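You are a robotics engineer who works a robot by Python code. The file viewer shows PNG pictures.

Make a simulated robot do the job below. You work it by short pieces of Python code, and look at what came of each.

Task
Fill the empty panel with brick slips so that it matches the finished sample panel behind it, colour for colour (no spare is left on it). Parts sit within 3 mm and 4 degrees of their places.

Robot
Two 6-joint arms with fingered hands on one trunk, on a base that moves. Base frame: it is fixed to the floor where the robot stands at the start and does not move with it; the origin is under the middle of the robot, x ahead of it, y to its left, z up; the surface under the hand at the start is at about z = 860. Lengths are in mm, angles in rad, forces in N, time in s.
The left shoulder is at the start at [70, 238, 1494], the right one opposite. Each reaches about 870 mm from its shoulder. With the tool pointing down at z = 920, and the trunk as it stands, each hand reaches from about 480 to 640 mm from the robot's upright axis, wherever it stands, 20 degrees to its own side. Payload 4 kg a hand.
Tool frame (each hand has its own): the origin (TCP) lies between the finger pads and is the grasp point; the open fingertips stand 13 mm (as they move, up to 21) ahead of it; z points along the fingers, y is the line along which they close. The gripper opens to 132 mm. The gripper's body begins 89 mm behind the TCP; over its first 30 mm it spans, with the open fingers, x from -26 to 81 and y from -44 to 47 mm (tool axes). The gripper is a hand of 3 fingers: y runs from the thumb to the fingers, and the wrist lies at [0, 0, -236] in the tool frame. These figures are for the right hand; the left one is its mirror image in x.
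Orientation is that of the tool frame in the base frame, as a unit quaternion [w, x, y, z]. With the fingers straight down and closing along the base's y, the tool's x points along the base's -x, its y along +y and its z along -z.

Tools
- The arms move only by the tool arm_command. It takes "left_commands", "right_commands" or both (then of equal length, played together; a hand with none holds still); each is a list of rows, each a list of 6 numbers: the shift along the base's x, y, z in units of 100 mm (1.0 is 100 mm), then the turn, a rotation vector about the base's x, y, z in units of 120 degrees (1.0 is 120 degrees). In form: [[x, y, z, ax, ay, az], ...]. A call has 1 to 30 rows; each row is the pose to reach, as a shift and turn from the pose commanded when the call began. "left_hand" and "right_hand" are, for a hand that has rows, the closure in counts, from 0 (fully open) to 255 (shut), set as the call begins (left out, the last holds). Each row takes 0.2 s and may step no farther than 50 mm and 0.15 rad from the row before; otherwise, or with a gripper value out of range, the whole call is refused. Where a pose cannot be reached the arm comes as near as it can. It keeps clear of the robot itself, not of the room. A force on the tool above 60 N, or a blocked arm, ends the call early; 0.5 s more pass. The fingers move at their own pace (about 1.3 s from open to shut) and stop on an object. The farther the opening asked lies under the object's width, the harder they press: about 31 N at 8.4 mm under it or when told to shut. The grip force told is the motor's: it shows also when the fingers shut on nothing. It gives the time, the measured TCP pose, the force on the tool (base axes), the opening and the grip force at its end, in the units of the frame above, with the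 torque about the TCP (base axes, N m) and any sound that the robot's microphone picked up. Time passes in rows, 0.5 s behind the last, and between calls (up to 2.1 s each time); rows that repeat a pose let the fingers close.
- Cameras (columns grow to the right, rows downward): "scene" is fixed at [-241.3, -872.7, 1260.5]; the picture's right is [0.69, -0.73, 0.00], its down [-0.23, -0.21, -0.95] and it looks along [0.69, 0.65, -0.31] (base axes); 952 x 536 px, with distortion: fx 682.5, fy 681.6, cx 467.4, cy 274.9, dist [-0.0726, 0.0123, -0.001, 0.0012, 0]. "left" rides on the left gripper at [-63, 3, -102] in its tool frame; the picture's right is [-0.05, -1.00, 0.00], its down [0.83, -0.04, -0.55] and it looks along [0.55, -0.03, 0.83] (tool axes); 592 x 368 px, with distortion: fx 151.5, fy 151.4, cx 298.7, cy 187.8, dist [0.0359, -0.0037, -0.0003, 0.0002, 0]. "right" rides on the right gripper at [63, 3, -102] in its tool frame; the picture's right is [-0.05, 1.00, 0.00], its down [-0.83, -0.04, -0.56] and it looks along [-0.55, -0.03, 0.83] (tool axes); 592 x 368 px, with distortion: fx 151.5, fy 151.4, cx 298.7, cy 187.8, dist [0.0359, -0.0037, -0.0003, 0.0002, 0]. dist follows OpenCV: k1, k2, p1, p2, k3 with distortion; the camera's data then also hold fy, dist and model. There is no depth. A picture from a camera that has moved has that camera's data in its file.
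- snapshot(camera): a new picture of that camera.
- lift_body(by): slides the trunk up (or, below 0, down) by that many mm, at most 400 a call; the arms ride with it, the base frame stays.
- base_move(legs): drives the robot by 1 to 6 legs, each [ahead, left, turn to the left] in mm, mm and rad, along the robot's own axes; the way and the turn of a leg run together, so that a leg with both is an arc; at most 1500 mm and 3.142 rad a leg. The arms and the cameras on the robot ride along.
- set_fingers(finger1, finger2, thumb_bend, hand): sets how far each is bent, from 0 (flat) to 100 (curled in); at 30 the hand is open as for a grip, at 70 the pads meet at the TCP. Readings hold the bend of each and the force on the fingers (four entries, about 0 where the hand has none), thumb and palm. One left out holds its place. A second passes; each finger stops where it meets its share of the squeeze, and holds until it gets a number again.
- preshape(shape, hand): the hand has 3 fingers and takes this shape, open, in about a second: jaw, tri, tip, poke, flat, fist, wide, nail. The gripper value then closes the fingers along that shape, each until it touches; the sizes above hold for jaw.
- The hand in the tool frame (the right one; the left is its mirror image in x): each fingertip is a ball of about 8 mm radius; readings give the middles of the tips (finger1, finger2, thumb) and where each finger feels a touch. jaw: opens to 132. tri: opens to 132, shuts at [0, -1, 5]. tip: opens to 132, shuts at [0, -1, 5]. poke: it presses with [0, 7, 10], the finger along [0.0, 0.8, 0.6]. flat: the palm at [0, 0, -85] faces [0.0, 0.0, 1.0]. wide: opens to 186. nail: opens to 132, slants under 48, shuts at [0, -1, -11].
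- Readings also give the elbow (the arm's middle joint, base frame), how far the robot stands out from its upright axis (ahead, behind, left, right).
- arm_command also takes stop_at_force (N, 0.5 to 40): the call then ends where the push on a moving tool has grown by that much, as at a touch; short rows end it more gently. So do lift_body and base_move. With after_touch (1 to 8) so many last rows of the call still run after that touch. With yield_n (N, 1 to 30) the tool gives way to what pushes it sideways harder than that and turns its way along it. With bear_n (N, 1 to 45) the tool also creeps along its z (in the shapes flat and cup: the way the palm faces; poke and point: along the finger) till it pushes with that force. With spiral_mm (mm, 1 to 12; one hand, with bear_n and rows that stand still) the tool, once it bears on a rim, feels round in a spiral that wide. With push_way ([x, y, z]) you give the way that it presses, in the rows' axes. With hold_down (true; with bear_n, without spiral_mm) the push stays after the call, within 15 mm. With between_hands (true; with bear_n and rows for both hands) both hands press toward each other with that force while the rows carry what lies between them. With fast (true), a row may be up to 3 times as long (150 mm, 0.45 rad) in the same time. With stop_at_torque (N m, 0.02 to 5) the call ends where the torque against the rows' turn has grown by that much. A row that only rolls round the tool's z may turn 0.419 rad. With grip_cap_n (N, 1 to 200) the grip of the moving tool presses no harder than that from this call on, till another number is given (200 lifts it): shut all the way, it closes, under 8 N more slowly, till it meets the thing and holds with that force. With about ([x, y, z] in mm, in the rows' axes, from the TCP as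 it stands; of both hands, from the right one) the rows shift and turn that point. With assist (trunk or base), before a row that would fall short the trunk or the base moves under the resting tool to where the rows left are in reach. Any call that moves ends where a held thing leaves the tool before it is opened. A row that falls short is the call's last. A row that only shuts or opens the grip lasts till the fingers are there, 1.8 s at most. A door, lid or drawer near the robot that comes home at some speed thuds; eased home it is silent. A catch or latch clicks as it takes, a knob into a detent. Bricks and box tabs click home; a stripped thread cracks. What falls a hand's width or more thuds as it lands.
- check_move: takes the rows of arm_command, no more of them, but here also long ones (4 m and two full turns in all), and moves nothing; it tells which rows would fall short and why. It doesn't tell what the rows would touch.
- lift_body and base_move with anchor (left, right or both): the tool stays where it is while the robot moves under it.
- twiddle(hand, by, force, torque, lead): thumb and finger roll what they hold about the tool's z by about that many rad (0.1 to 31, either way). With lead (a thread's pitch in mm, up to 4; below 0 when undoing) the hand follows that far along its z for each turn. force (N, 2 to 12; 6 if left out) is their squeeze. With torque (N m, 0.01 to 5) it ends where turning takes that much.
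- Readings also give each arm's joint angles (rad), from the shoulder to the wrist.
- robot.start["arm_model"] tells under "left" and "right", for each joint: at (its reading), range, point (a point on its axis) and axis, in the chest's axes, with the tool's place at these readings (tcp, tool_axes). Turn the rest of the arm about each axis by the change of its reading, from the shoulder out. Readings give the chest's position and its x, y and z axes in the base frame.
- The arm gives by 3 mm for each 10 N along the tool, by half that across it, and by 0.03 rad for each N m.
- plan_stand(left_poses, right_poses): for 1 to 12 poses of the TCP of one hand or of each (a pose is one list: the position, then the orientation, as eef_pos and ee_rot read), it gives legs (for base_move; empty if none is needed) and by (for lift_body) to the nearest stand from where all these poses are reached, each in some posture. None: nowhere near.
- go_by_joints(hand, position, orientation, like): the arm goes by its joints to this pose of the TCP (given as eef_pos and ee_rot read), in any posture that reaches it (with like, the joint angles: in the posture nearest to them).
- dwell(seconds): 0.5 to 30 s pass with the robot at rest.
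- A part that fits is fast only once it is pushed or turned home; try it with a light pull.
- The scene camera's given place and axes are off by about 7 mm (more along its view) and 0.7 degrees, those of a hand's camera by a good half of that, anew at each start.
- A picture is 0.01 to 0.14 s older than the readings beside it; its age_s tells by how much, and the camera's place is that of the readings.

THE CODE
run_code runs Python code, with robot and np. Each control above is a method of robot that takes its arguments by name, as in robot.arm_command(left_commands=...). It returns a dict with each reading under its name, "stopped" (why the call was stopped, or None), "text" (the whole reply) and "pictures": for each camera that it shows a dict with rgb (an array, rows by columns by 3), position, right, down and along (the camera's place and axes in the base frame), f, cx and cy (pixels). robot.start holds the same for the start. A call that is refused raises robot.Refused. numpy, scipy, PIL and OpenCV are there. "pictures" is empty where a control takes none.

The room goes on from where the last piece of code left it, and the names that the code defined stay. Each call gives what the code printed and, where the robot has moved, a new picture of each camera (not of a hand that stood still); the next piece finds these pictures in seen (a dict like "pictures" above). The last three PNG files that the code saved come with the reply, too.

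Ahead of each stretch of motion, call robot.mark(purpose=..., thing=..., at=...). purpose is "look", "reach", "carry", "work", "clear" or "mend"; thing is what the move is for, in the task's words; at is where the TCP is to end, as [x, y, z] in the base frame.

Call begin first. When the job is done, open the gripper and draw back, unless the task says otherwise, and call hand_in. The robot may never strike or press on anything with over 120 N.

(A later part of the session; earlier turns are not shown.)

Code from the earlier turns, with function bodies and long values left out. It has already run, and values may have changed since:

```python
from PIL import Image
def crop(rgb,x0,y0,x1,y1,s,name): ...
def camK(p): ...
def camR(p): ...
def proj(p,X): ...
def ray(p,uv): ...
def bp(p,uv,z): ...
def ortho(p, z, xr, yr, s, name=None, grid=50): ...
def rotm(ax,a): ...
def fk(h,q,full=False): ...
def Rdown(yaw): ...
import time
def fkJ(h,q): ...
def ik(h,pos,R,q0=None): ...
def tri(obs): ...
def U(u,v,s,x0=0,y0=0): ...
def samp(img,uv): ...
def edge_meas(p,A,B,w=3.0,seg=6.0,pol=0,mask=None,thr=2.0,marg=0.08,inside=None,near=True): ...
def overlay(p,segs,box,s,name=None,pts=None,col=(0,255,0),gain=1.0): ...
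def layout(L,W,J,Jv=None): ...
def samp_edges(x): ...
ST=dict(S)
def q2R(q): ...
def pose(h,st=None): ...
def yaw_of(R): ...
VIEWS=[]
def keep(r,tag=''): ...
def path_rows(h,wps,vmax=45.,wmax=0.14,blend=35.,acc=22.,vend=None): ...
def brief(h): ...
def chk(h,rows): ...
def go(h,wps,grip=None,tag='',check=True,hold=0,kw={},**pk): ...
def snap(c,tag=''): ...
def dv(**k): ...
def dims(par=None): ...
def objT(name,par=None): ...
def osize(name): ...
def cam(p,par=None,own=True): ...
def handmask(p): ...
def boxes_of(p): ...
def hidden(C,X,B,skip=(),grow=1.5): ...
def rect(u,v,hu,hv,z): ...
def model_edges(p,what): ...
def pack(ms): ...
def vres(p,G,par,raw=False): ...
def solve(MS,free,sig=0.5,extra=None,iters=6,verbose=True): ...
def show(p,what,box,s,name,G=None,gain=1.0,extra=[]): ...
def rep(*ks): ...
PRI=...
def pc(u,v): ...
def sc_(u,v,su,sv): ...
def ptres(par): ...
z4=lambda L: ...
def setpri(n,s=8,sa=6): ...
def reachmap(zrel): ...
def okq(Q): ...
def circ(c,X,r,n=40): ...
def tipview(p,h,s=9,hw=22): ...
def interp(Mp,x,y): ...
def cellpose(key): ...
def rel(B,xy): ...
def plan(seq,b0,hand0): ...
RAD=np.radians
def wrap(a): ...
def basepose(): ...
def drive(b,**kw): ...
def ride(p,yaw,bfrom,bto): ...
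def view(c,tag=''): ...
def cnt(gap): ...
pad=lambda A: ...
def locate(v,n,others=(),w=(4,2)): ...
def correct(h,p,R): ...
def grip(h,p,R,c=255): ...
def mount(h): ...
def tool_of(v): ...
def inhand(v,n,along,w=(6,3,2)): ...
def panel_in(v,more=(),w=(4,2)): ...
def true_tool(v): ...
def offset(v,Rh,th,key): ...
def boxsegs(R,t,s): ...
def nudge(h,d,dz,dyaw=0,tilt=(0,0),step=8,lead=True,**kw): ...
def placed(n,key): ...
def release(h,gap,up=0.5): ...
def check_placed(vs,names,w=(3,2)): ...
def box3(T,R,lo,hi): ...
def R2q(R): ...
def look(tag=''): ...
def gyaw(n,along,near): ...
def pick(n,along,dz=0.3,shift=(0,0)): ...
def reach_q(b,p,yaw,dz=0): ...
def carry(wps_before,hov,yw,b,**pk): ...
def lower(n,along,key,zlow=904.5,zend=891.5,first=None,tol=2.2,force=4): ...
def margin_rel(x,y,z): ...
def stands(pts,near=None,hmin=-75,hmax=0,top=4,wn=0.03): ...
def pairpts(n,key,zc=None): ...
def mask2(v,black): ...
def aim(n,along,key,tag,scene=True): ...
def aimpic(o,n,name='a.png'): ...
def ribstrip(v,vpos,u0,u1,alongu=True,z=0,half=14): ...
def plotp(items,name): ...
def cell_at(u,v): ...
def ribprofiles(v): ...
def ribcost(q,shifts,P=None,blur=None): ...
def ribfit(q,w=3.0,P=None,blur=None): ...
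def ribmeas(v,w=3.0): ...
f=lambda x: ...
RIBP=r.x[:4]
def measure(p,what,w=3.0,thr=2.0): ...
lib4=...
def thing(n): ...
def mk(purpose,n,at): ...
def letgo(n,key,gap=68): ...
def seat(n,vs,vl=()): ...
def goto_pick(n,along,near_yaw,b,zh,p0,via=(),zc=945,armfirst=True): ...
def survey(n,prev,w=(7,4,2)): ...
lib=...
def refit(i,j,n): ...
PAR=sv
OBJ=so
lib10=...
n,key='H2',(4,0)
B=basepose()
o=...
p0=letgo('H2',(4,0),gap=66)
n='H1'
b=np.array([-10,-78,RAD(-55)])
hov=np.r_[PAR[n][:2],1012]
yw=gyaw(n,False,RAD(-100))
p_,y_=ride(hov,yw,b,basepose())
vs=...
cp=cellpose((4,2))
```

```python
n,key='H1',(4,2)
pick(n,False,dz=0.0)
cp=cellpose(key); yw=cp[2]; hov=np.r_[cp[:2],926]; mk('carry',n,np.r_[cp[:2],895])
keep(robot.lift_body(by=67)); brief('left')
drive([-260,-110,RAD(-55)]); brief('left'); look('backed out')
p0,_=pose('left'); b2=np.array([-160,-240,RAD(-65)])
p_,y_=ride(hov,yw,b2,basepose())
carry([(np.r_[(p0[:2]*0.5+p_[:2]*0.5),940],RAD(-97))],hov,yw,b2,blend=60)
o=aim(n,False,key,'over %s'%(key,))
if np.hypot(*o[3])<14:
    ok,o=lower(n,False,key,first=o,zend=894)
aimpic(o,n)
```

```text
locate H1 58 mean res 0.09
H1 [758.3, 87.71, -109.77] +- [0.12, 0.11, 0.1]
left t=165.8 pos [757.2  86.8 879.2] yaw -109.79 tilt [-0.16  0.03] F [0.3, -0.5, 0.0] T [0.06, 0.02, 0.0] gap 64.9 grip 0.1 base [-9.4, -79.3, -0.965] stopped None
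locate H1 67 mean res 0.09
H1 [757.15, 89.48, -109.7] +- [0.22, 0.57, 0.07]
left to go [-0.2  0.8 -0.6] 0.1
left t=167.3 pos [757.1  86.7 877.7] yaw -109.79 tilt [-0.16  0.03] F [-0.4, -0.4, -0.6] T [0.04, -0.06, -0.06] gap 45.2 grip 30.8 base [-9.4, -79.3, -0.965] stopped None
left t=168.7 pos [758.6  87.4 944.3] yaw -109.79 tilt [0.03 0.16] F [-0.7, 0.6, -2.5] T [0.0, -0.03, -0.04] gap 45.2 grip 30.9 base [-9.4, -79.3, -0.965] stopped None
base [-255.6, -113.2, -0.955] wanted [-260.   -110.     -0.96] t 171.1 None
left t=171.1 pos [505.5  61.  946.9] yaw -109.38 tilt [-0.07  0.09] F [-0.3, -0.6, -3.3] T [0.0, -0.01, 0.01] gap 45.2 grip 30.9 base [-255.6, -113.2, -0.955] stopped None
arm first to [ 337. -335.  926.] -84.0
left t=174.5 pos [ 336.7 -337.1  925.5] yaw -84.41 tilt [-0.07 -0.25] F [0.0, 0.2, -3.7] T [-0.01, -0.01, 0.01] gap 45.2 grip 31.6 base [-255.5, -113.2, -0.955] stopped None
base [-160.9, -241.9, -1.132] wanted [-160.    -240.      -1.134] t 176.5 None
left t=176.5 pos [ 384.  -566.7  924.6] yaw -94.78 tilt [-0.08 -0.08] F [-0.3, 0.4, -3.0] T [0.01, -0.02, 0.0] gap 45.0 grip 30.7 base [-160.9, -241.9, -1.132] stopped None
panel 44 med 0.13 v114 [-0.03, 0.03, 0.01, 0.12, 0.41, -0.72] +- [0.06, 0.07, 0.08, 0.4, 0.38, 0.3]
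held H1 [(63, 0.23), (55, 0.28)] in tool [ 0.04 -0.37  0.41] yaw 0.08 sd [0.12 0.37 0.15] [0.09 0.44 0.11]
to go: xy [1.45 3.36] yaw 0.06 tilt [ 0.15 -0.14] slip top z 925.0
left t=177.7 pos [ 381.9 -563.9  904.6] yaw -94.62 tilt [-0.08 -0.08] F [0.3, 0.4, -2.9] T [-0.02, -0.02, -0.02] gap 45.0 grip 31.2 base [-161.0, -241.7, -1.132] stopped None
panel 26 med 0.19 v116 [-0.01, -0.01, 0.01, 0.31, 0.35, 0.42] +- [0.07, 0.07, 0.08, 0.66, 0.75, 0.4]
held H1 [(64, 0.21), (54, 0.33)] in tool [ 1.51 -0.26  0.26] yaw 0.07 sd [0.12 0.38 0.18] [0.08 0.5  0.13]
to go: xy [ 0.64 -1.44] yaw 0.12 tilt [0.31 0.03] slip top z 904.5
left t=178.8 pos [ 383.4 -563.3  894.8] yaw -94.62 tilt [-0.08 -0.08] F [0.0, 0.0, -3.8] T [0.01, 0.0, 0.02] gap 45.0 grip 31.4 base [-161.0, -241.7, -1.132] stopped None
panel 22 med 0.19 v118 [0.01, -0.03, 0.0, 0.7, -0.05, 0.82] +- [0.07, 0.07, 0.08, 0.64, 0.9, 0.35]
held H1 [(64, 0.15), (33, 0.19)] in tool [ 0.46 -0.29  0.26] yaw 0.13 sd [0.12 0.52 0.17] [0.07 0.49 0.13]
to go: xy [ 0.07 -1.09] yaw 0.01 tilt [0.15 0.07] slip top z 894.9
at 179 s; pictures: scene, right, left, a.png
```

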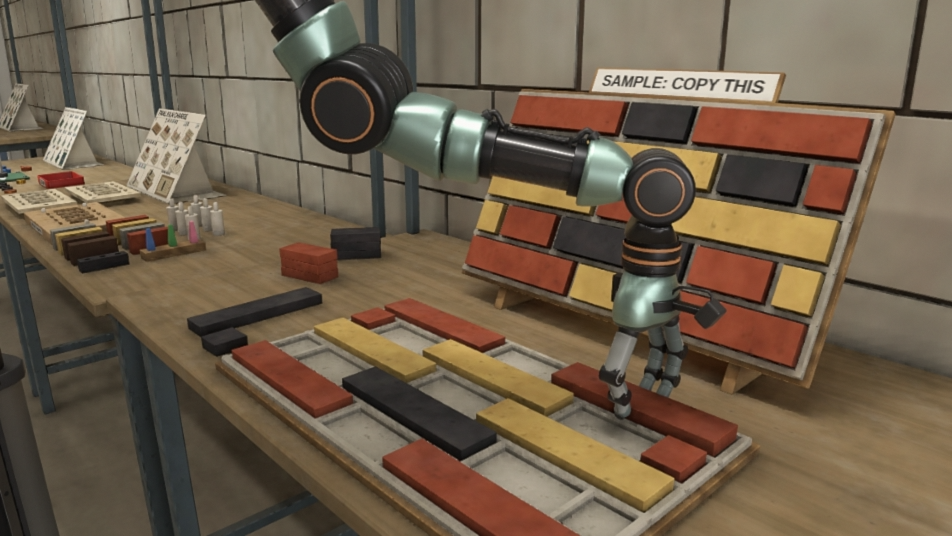

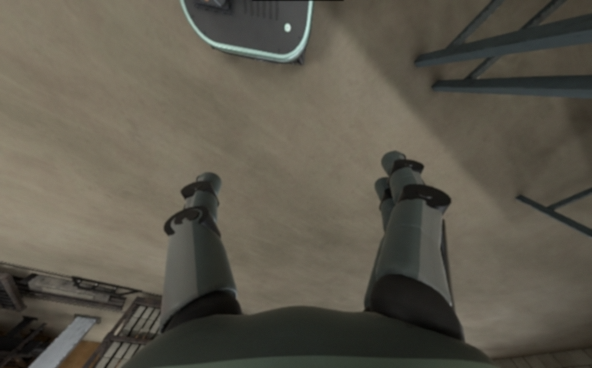

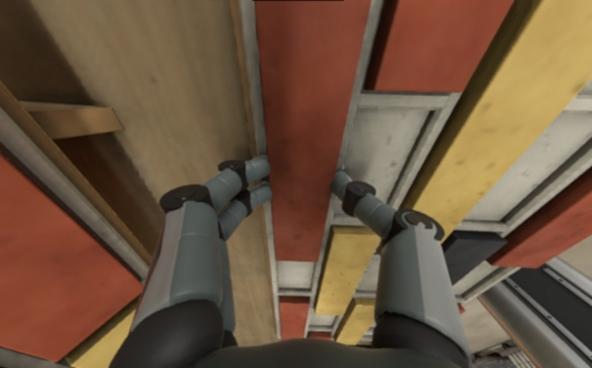

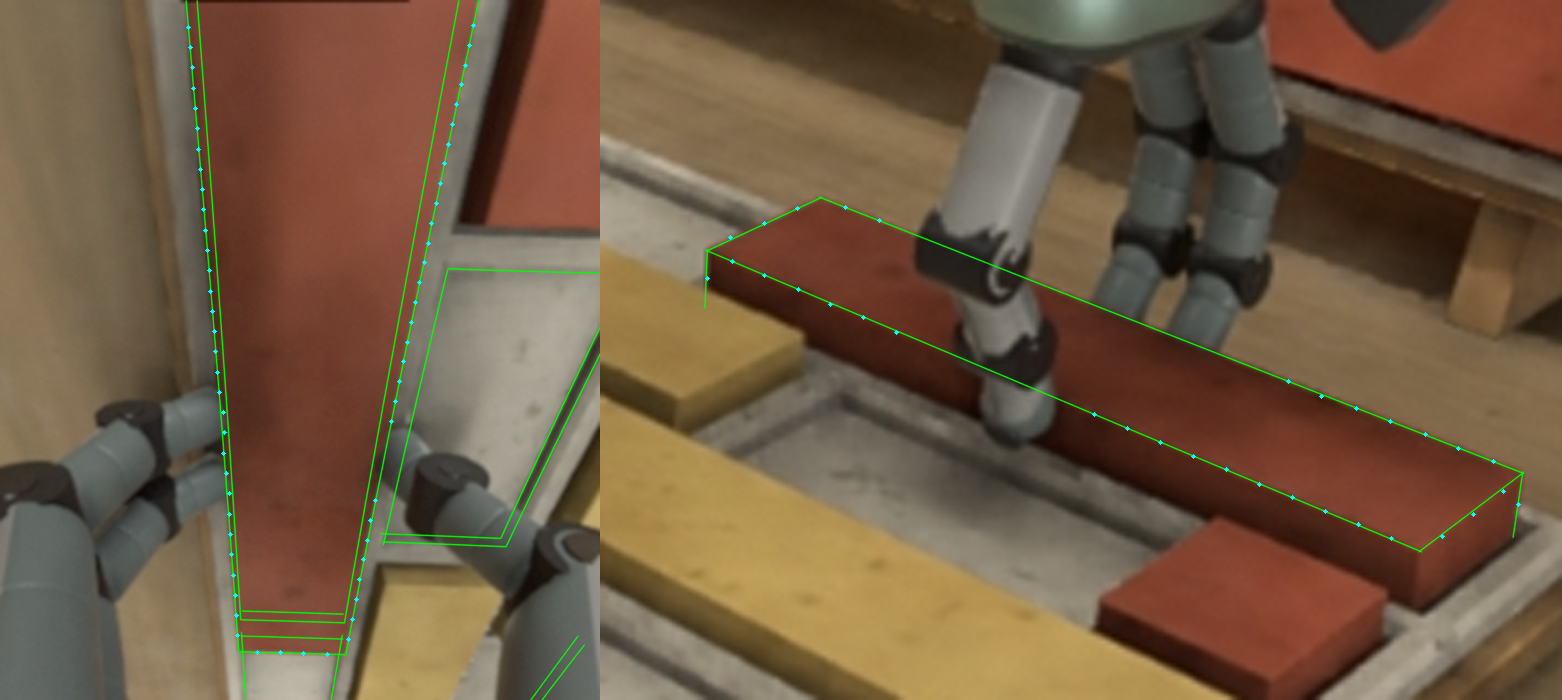

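```python
v5=VIEWS[5]; v3=VIEWS[3]
i1=overlay(cam(v5),[],(20,205,170,290),6,gain=1.1)
vr=view('right','room'); i2=overlay(cam(vr),[],(0,250,150,335),6,gain=1.5)
i3=overlay(cam(VIEWS[7]),[],(0,0,592,368),1.52,gain=1.1)[:510,:900]
i4=overlay(cam(VIEWS[2]),[],(0,283,592,368),1.52,gain=1.5); i4=np.vstack([i4[:,:900],np.zeros((510-i4.shape[0],900,3),np.uint8)])
Image.fromarray(np.vstack([np.hstack([i1,i2]),np.hstack([i3,i4])])).save('a.png')
print(bp(cam(v5),[U(135,567,2.6),U(208,598,2.6)],860).round())
for z in(875,885,895): print(z,bp(cam(v5),[U(103,593,2.6),U(113,577,2.6),U(192,607,2.6),U(185,622,2.6)],z).round().tolist(),bp(cam(v3),[U(272,476,8,210,240),U(392,478,8,210,240),U(392,513,8,210,240)],z).round().tolist())
```

```text
[[  111. -1267.   860.]
 [  164. -1277.   860.]]
875 [[108.0, -1296.0, 875.0], [111.0, -1263.0, 875.0], [165.0, -1269.0, 875.0], [164.0, -1301.0, 875.0]] [[118.0, -1243.0, 875.0], [177.0, -1250.0, 875.0], [169.0, -1291.0, 875.0]]
885 [[116.0, -1273.0, 885.0], [120.0, -1241.0, 885.0], [171.0, -1247.0, 885.0], [170.0, -1277.0, 885.0]] [[127.0, -1217.0, 885.0], [184.0, -1223.0, 885.0], [177.0, -1263.0, 885.0]]
895 [[124.0, -1249.0, 895.0], [128.0, -1219.0, 895.0], [177.0, -1224.0, 895.0], [176.0, -1254.0, 895.0]] [[137.0, -1190.0, 895.0], [191.0, -1197.0, 895.0], [184.0, -1235.0, 895.0]]
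at 179 s; pictures: a.png
```

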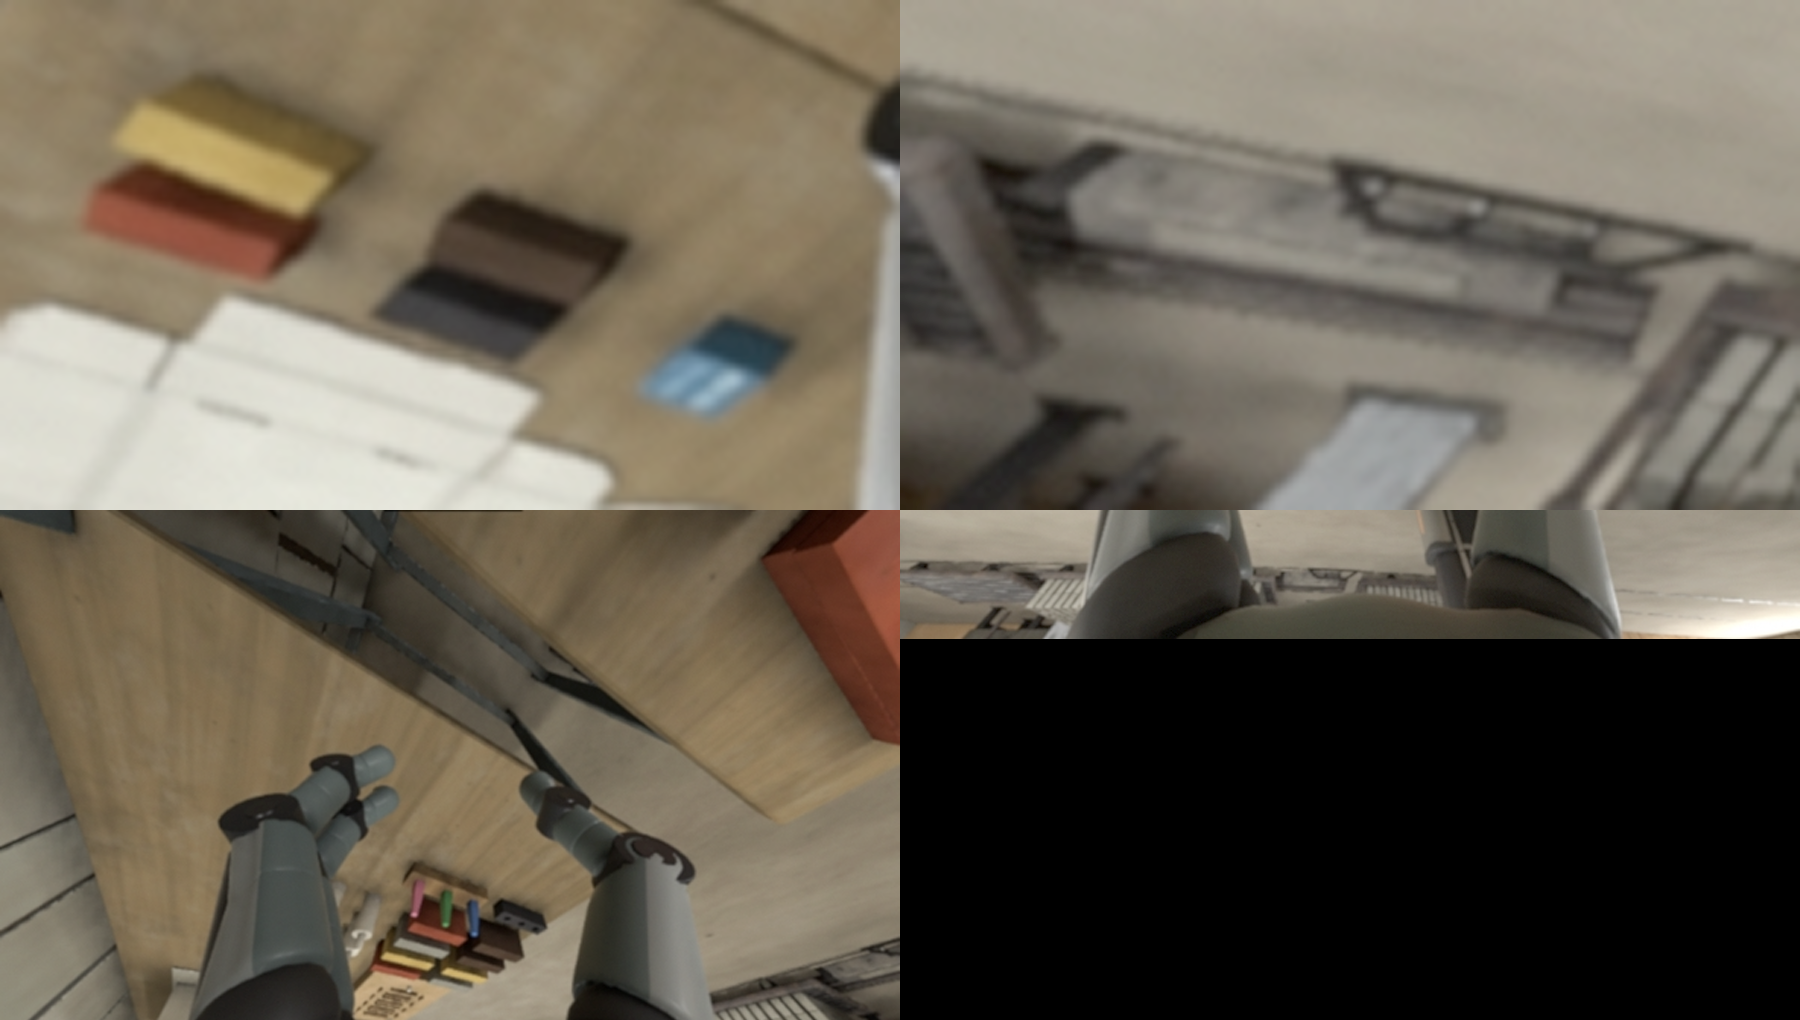

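```python
ids={x['tag']:x['id'] for x in VIEWS if x['cam']=='left'}
ims=[overlay(cam(VIEWS[14]),[],(0,265,330,325),5,gain=1.9),overlay(cam(VIEWS[22]),[],(262,265,592,325),5,gain=1.9),overlay(cam(VIEWS[ids['at B2']]),[],(0,280,330,340),5,gain=1.9),overlay(cam(VIEWS[ids['at A1']]),[],(0,280,330,340),5,gain=1.9)]
Image.fromarray(np.vstack(ims)).save('a.png')
crop(VIEWS[ids['at F1']]['rgb'],0,130,300,368,4,'b.png')
```

```text
at 179 s; pictures: a.png, b.png
```

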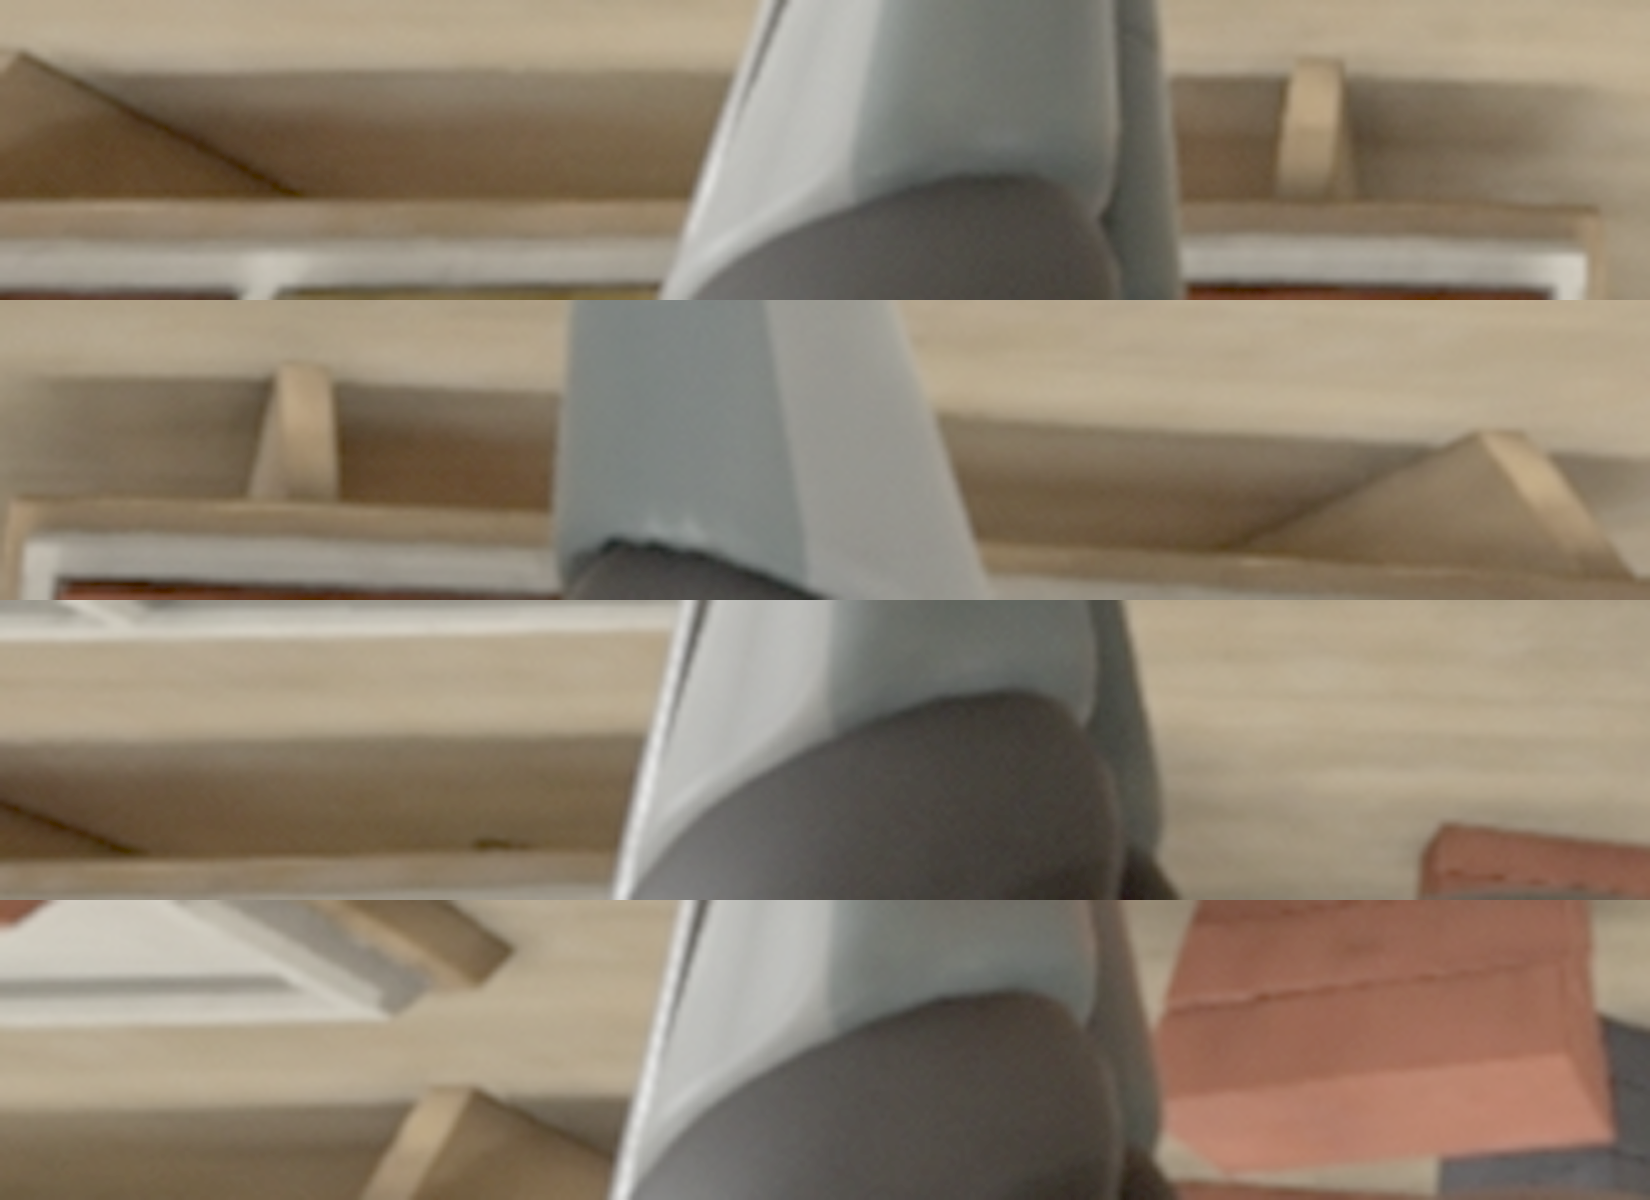

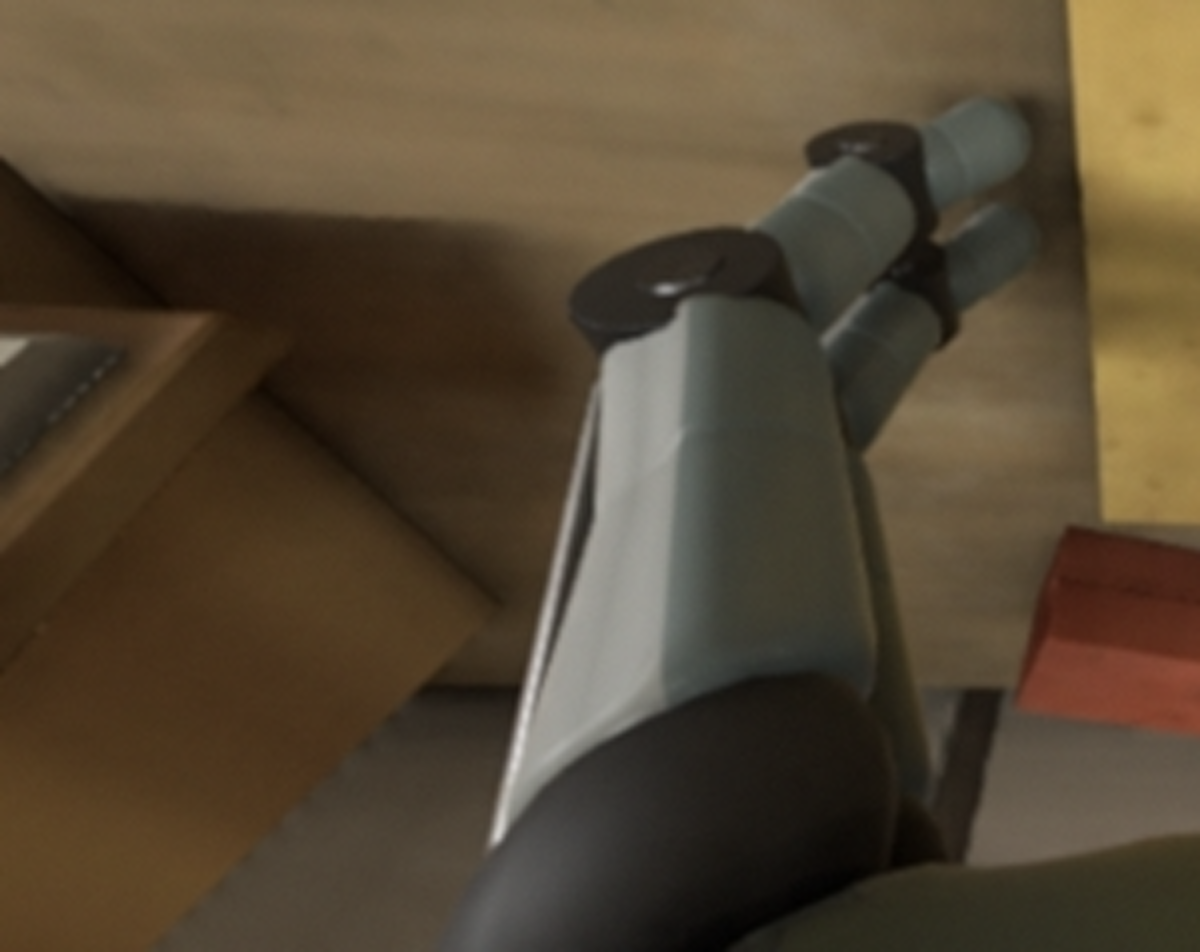

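```python
vb=VIEWS[ids['at B2']]; vf=VIEWS[ids['at F1']]
print(cam(vb)['position'],bp(cam(vb),[(96,328.3),(100,328.5),(106,329.3)],860).round())
print('support',bp(cam(vf),[U(500,602,4,0,130),U(262,388,4,0,130),U(420,686,4,0,130)],860).round())
ims=[]
for t in['at B2','hover B2']:
    x=VIEWS[ids[t]]; u,w=proj(cam(x),bp(cam(vb),[(98,328.5)],860)[0]).round().astype(int); print(t,u,w)
    ims.append(overlay(cam(x),[],(u-40,w-14,u+40,w+14),16,gain=2.2))
Image.fromarray(np.vstack(ims)).save('a.png')
R_,t_=objT('sample'); print('sample frame',[(R_@np.array(p)+t_).round().tolist() for p in[(-297,-172,-30),(297,-172,-30),(-297,172,-30),(297,172,-30),(0,215,-30)]])
```

```text
[215.67025494  54.29353757 994.33458157] [[ 680. -466.  860.]
 [ 683. -459.  860.]
 [ 690. -450.  860.]]
support [[ 743. -216.  860.]
 [ 630. -207.  860.]
 [ 809. -288.  860.]]
at B2 98 328
hover B2 127 297
sample frame [[578.0, -113.0, 889.0], [532.0, -705.0, 890.0], [724.0, -124.0, 1201.0], [677.0, -716.0, 1201.0], [719.0, -421.0, 1240.0]]
at 179 s; pictures: a.png
```

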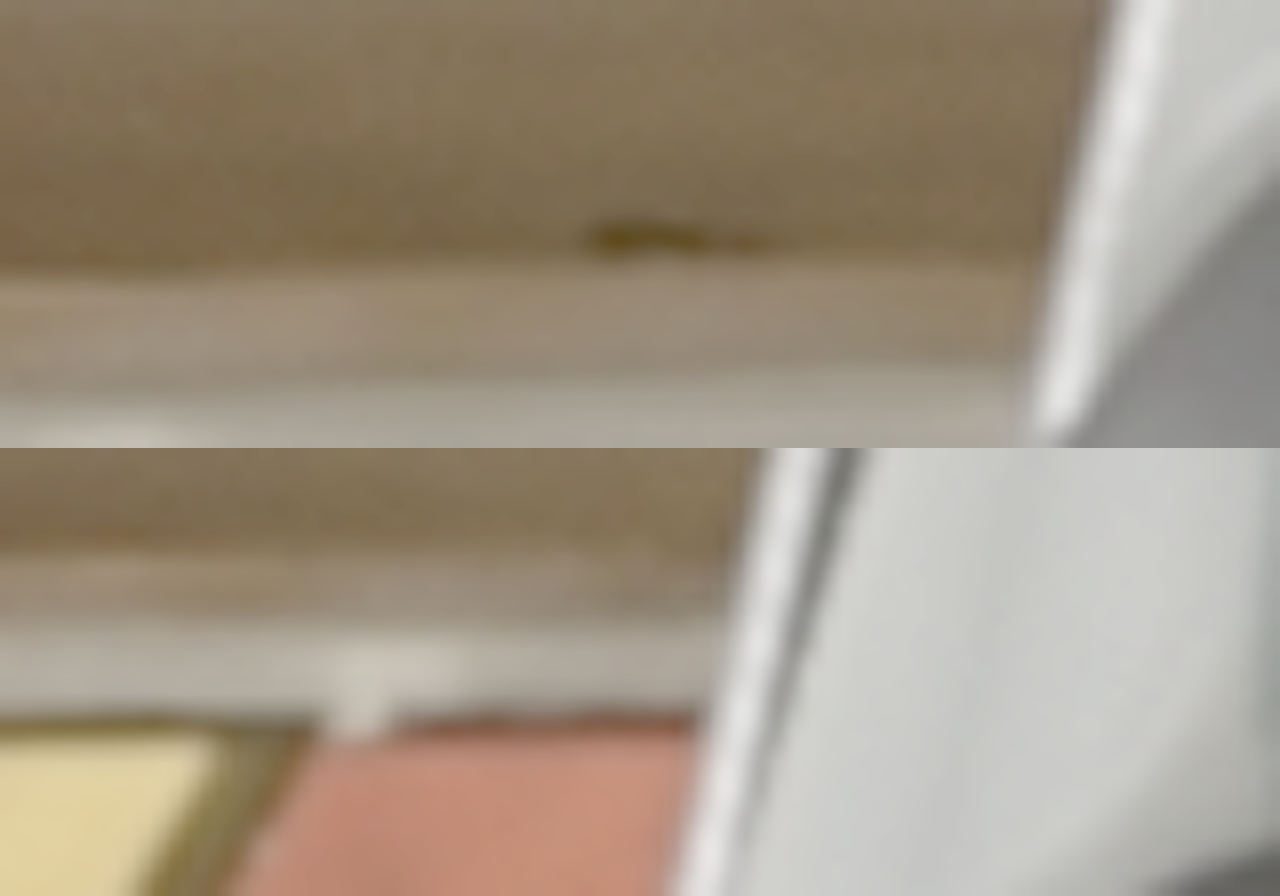

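```python
b=stands(pairpts('D3',(2,1),zc=945),top=3,wn=0.01)
p0=letgo('H1',(4,2),gap=66)
n='D3'; hov=np.r_[PAR[n][:2],962]; yw=gyaw(n,False,RAD(-90)); mk('reach',n,objT(n)[1])
go('left',[(p0+[0,0,50],None),((345,-470,955),None)],blend=30)
drive(b); brief('left'); look('to D3')
go('left',[(hov,yw)],vend=12)
v,vs=survey(n,['H1'])
```

```text
[-250. -110.] -50.0 margin 29.0 [[241.0, 710.0], [548.0, 223.0]]
[-240. -120.] -50.0 margin 27.0 [[227.0, 709.0], [534.0, 221.0]]
[-250. -120.] -50.0 margin 25.0 [[234.0, 716.0], [540.0, 229.0]]
left t=180.0 pos [ 383.  -563.7  894.9] yaw -94.62 tilt [-0.08 -0.08] F [-0.2, -1.0, 0.5] T [0.03, 0.03, -0.01] gap 64.6 grip 0.0 base [-161.0, -241.7, -1.132] stopped None
left t=181.5 pos [ 345.6 -469.8  953.8] yaw -94.62 tilt [-0.17 -0.16] F [-1.1, 0.3, -0.5] T [0.02, 0.01, 0.01] gap 65.0 grip 0.1 base [-161.0, -241.7, -1.132] stopped None
base [-251.7, -108.1, -0.871] wanted [-250.    -110.      -0.873] t 183.1 None
left t=183.1 pos [ 298.2 -201.8  953.5] yaw -79.86 tilt [0. 0.] F [0.6, 0.1, 0.3] T [0.01, 0.0, -0.02] gap 65.0 grip 0.0 base [-251.7, -108.1, -0.871] stopped None
left t=185.7 pos [445.9 164.2 962.1] yaw -79.38 tilt [-0.23 -0.1 ] F [1.1, -0.6, 0.2] T [0.0, -0.06, 0.02] gap 65.0 grip 0.1 base [-252.1, -107.6, -0.871] stopped None
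seat H1 (4, 2) n 47 res 0.06 along/across [-0.7 -0.4] dz -0.2 yaw,roll,pitch [0.2 0.6 0.1]
locate D3 26 mean res 0.14
D3 [448.0, 161.02, -79.44] +- [0.17, 0.45, 0.32]
at 186 s; pictures: scene, right, left, a.png
```

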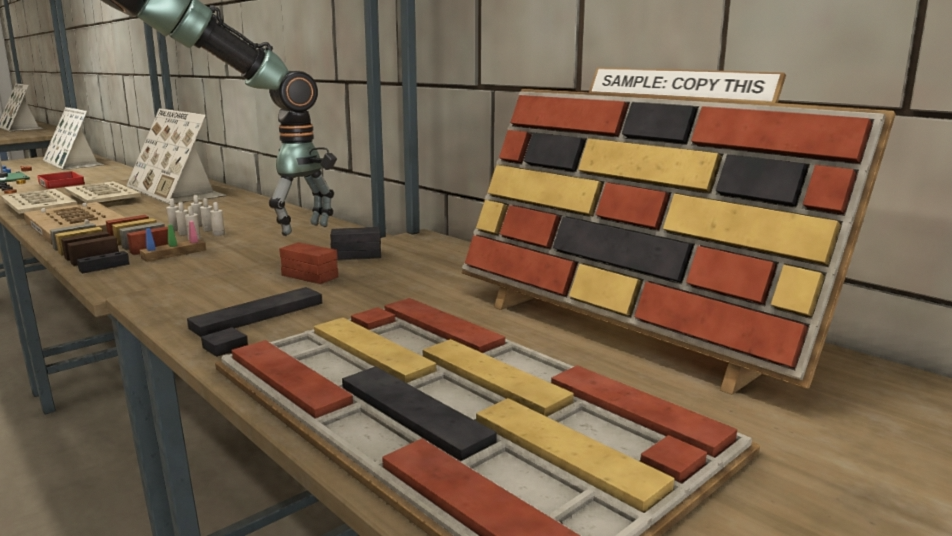

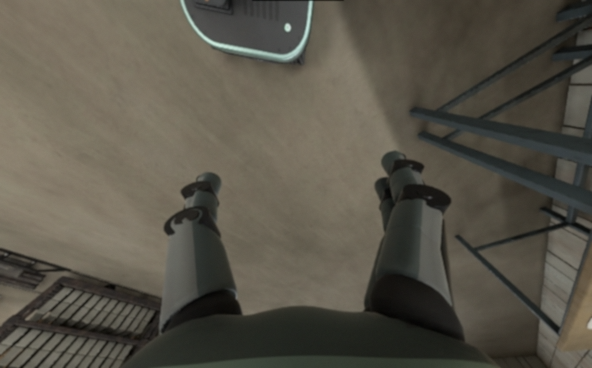

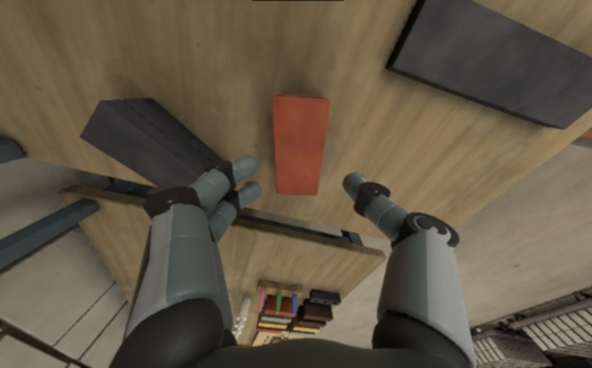

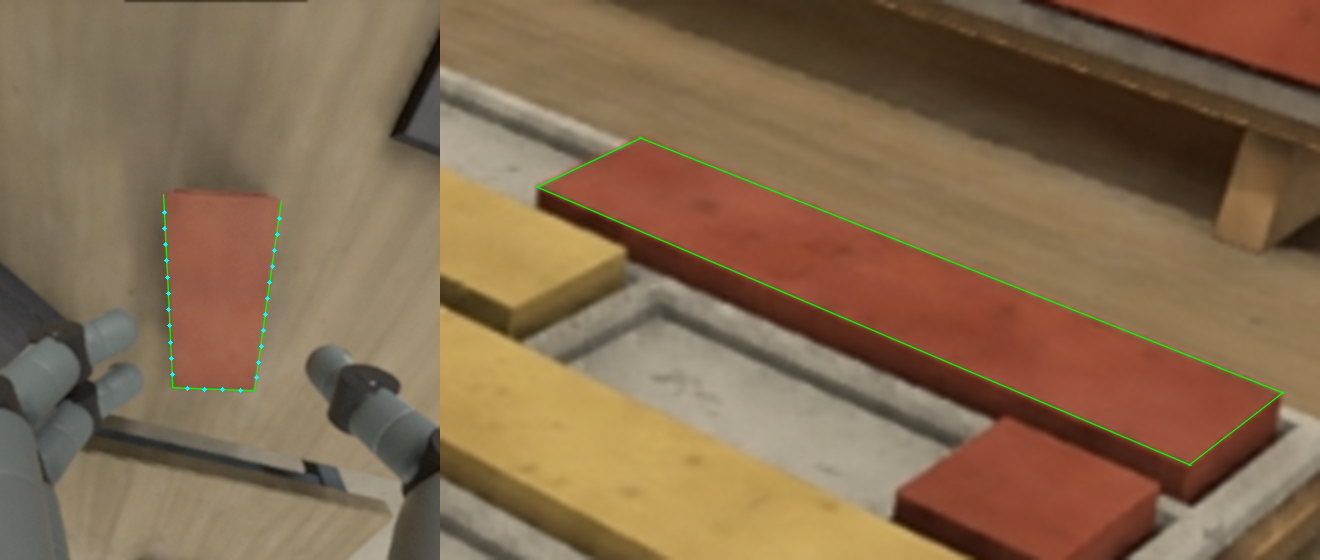

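```python
lib=lib.replace("or hand) and lat/Cl[2]>0.2 and not(","or hand) and lat/Cl[2]>(0.04 if hand else 0.2) and not("); open('lib.py','w').write(lib); exec(lib)
PL=[m for m in OBJ if OBJ[m]['on']=='panel']; print(PL)
cand=[x for x in VIEWS if x['cam']=='left' and x['id']>=40 and x['tag'].startswith(('over','low','to D3','on the way','released','backed'))]+[VIEWS[12],VIEWS[20],VIEWS[24],VIEWS[3]]
def heldbox(x):
    if x['tag'].startswith(('over','low','backed')):
        T,R=tool_of(x); hw=(28,25) if x['id'] in(12,20) else (110,28); return (rotm([0,0,1],yaw_of(R)),T,np.array([-hw[0],-hw[1],-22]),np.array([hw[0],hw[1],3]))
def refine(cand,scenes,iters=2):
    for m in PL: PRI[m]=(cellpose(OBJ[m]['cell']),[0.8,0.8,0.008])
    for x in cand: PRI['v%d'%x['id']]=(np.zeros(6),[0.0012,0.0012,0.0015,.7,.7,.7])
    for it in range(iters):
        MS={}
        for x in cand+scenes:
            x['held']=heldbox(x) if x['cam']!='scene' else None
            keepo=x['objs']; pl=[m for m in keepo if m in PL and OBJ[m]['cell'] in x['filled']]; x['objs']=pl
            MS[x['id']]=pack(measure(x,['panel','sample']+pl,2.2)); x['objs']=keepo; x['held']=None
        solve(MS,['dims','panel','sample','cam_left','cam_scene']+PL+['v%d'%x['id'] for x in cand],iters=3,verbose=it==iters-1)
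    rep('dims','panel','cam_left','cam_scene')
    for m in PL:
        cp=cellpose(OBJ[m]['cell']); print(m,((PAR[m][:2]-cp[:2])@rotm([0,0,1],cp[2])[:2,:2]).round(1),np.degrees(PAR[m][2]-cp[2]).round(2),end=' | ')
PRI['dims']=(np.array([224,62,12,RIBP[1],8.,1.6,3,18.]),[.05,.02,.05,.01,.8,.3,.01,.05])
PRI['panel']=(PAR['panel'].copy(),[1,1,.5,.003])
t0=time.time(); refine(cand,[VIEWS[0],vs]); print(time.time()-t0)
```

```text
['A1', 'A2', 'B2', 'F1', 'F2', 'F3', 'G1', 'G2', 'H1', 'H2']
40:l n44 m0.08 42:l n36 m0.05 50:l n85 m0.09 52:l n52 m0.15 60:l n82 m0.06 62:l n97 m0.12 70:l n91 m0.10 72:l n96 m0.15 80:l n156 m0.17 86:l n90 m0.15 88:l n83 m0.16 101:l n171 m0.13 103:l n135 m0.13 114:l n181 m0.10 116:l n163 m0.16 121:l n144 m0.12 12:l n39 m0.09 20:l n35 m0.08 24:l n94 m0.10 3:r n166 m0.12 0:s n502 m0.07 122:s n737 m0.08
dims [224.01, 62.0, 11.98, 10.08, 8.14, 0.74, 3.0, 18.0] +- [0.05, 0.02, 0.04, 0.01, 0.16, 0.14, 0.01, 0.05]
panel [273.26, -386.54, 880.46, -94.54] +- [0.22, 0.23, 0.41, 0.04]
cam_left [0.06, -0.38, 0.15, -1.76, -0.11, 2.44] +- [0.03, 0.04, 0.04, 0.26, 0.33, 0.39]
cam_scene [0.05, 0.53, 0.21, 6.94, 4.22, -3.69] +- [0.04, 0.05, 0.03, 0.78, 0.68, 0.47]
A1 [ 0.3 -1.1] 0.05 | A2 [ 0.7 -1. ] 0.05 | B2 [-0.5  0.3] 0.09 | F1 [ 0.3 -0.8] 0.12 | F2 [ 0.5 -0.8] 0.03 | F3 [-0.1 -0.1] 0.06 | G1 [-1.1 -1.2] 0.08 | G2 [ 0.6 -0.4] 0.15 | H1 [-0.3 -0.8] 0.01 | H2 [ 0.2 -1.2] 0.04 | 17.8840389251709
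at 186 s; pictures: none, as the robot has not moved
```

```python
PAR['dims'][5]=1.2; PRI['dims'][0][5]=1.2
lib10=lib10.replace("Gp=panel_in(v);","Gp=panel_in(v,[m for m in v['objs'] if OBJ[m]['on']=='panel']);"); exec(lib10); open('lib10.py','w').write(lib10)
lib4=lib4.replace("d=cp[:2]-ts[:2]+Rs[:2,2]*12","d=cp[:2]+[-0.4,0]-ts[:2]+Rs[:2,2]*12"); exec(lib4); open('lib4.py','w').write(lib4)
lib14=r'''
def lower2(n,along,key,first,zmid=911.5,zend=903.5):
    v,Gh,Gp,d,dy,tl,ts=first
    zt=lambda o: true_tool(o[0])[0][2]
    o=first
    nudge('left',o[3]*0.85,zmid-zt(o),o[4],tilt=o[5][:2]*(np.abs(o[5][:2])>RAD(0.6)))
    o=aim(n,along,key,'low %s'%(key,))
    nudge('left',o[3]*0.75*(np.abs(o[3])>0.6),zend-zt(o),o[4]*(abs(o[4])>RAD(0.35)),step=3.5,stop_at_force=3)
    o=aim(n,along,key,'in %s'%(key,)); print('tool z',zt(o).round(1)); return o
'''
exec(lib14); open('lib14.py','w').write(lib14)
n,key='D3',(2,1)
pick(n,False,dz=0.8)
cp=cellpose(key); yw=cp[2]; hov=np.r_[cp[:2],925]; p0,R0=pose('left'); mk('carry',n,np.r_[cp[:2],903])
carry([(p0+[0,0,32],None),(hov+[8,28,14],yw)],hov,yw,None,blend=30)
o=aim(n,False,key,'over %s'%(key,))
if np.hypot(*o[3])<12: o=lower2(n,False,key,o)
aimpic(o,n)
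```

```text
locate D3 26 mean res 0.11
D3 [448.39, 161.17, -79.44] +- [0.17, 0.45, 0.31]
left t=187.7 pos [452.6 160.7 913.3] yaw -79.29 tilt [-0.23 -0.1 ] F [-0.9, 0.6, 1.1] T [0.01, 0.02, 0.02] gap 65.0 grip 0.0 base [-252.1, -107.6, -0.871] stopped None
locate D3 31 mean res 0.12
D3 [449.88, 161.15, -79.34] +- [0.13, 0.37, 0.22]
left to go [-2.6  0.7  0.3] -0.1
left t=189.0 pos [448.9 162.1 914.8] yaw -79.29 tilt [-0.23 -0.1 ] F [-0.1, 0.6, 0.3] T [-0.03, -0.01, -0.01] gap 45.4 grip 31.5 base [-252.2, -106.4, -0.879] stopped None
left t=193.4 pos [ 274.8 -386.9  925.1] yaw -94.94 tilt [ 0.31 -0.34] F [-0.1, 0.3, -1.5] T [-0.02, 0.02, 0.01] gap 44.7 grip 31.2 base [-252.2, -106.5, -0.879] stopped None
panel 190 med 0.19 v126 [-0.03, 0.03, -0.03, 0.25, 0.73, -0.17] +- [0.05, 0.04, 0.05, 0.16, 0.2, 0.1]
held D3 [(35, 0.15), (14, 0.37)] in tool [-0.61  0.23  0.29] yaw -0.07 sd [0.14 0.22 0.26] [0.21 0.69 0.36]
to go: xy [-0.61  1.57] yaw 0.35 tilt [-0.14 -0.08] slip top z 925.0
left t=194.4 pos [ 273.1 -386.3  912.3] yaw -94.62 tilt [ 0.16 -0.01] F [0.5, 0.0, -0.9] T [0.02, -0.04, 0.03] gap 44.7 grip 30.8 base [-252.2, -106.5, -0.879] stopped None
panel 169 med 0.15 v128 [0.01, 0.04, -0.02, -0.4, 0.24, -0.12] +- [0.05, 0.04, 0.06, 0.15, 0.66, 0.09]
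held D3 [(34, 0.18), (14, 0.38)] in tool [-0.57  0.33  0.5 ] yaw -0.08 sd [0.15 0.22 0.27] [0.21 0.69 0.36]
to go: xy [-0.32 -0.75] yaw -0.05 tilt [-0.05 -0.01] slip top z 911.3
left t=195.3 pos [ 273.6 -384.8  902.9] yaw -94.62 tilt [ 0.16 -0.01] F [-0.3, -0.6, -1.7] T [0.03, -0.01, 0.01] gap 44.7 grip 30.7 base [-252.2, -106.5, -0.879] stopped None
panel 192 med 0.24 v130 [-0.03, 0.05, -0.05, 0.16, 0.06, -1.51] +- [0.05, 0.04, 0.05, 0.14, 0.19, 0.09]
held D3 [(35, 0.18), (14, 0.4)] in tool [-0.34  0.39  0.51] yaw -0.1 sd [0.14 0.23 0.27] [0.2  0.69 0.37]
to go: xy [-0.33  0.2 ] yaw 0.09 tilt [ 0.12 -0.04] slip top z 903.2
tool z 903.7
at 195 s; pictures: scene, left, a.png
```

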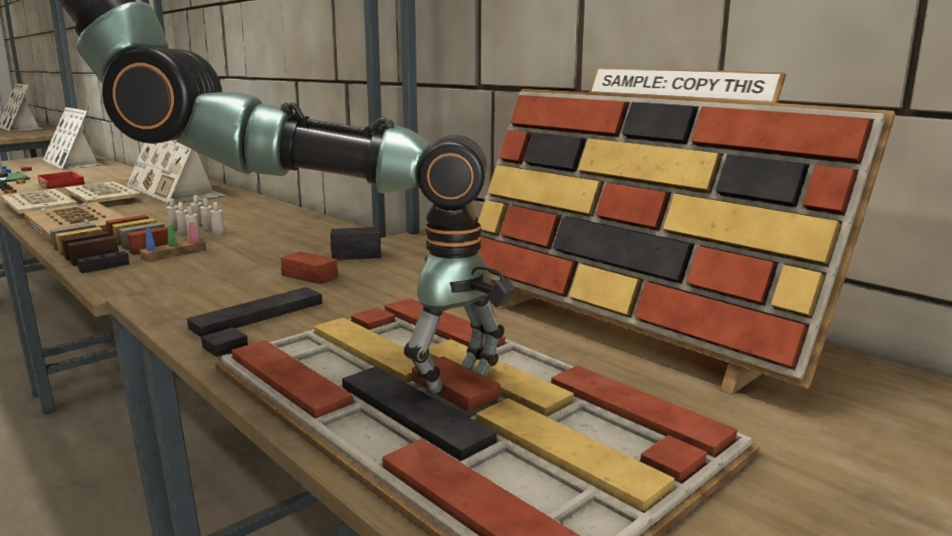

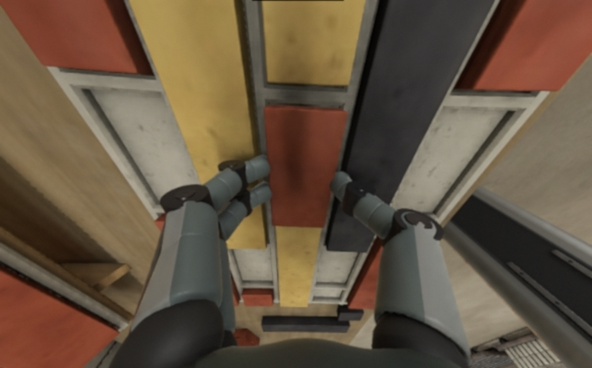

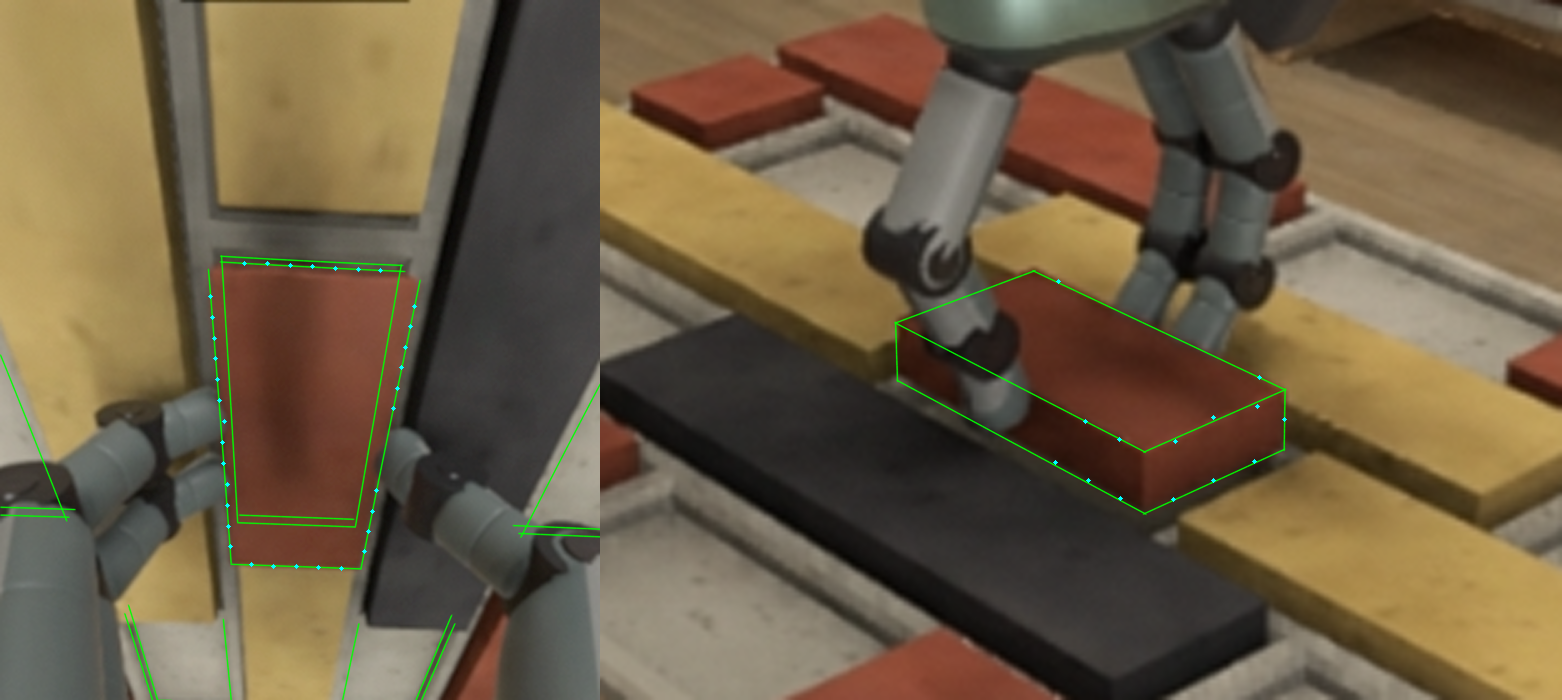

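```python
def drop(n,key,gap=58):
    p0=letgo(n,key,gap=gap)
    v=look('released '+n); vs=view('scene','released '+n); panel_in(v,[m for m in v['objs'] if OBJ[m]['on']=='panel' and m!=n]); seat(n,vs,[v]); 
    if 'sound' in ST['text'].lower() or 'thud' in ST['text'].lower(): print(ST['text'][-300:])
    return p0
p0=drop('D3',(2,1))
```

```text
left t=196.8 pos [ 273.1 -385.   902.5] yaw -94.62 tilt [ 0.16 -0.01] F [-1.0, -0.5, 0.9] T [0.0, 0.0, 0.03] gap 56.9 grip 0.1 base [-252.2, -106.5, -0.879] stopped None
panel 179 med 0.18 v132 [-0.0, 0.03, -0.03, -0.56, 0.37, -0.77] +- [0.05, 0.04, 0.06, 0.14, 0.58, 0.09]
seat D3 (2, 1) n 38 res 0.12 along/across [-0.   0.7] dz 0.2 yaw,roll,pitch [-0.   0.6  0.3]
at 197 s; pictures: scene, left
```

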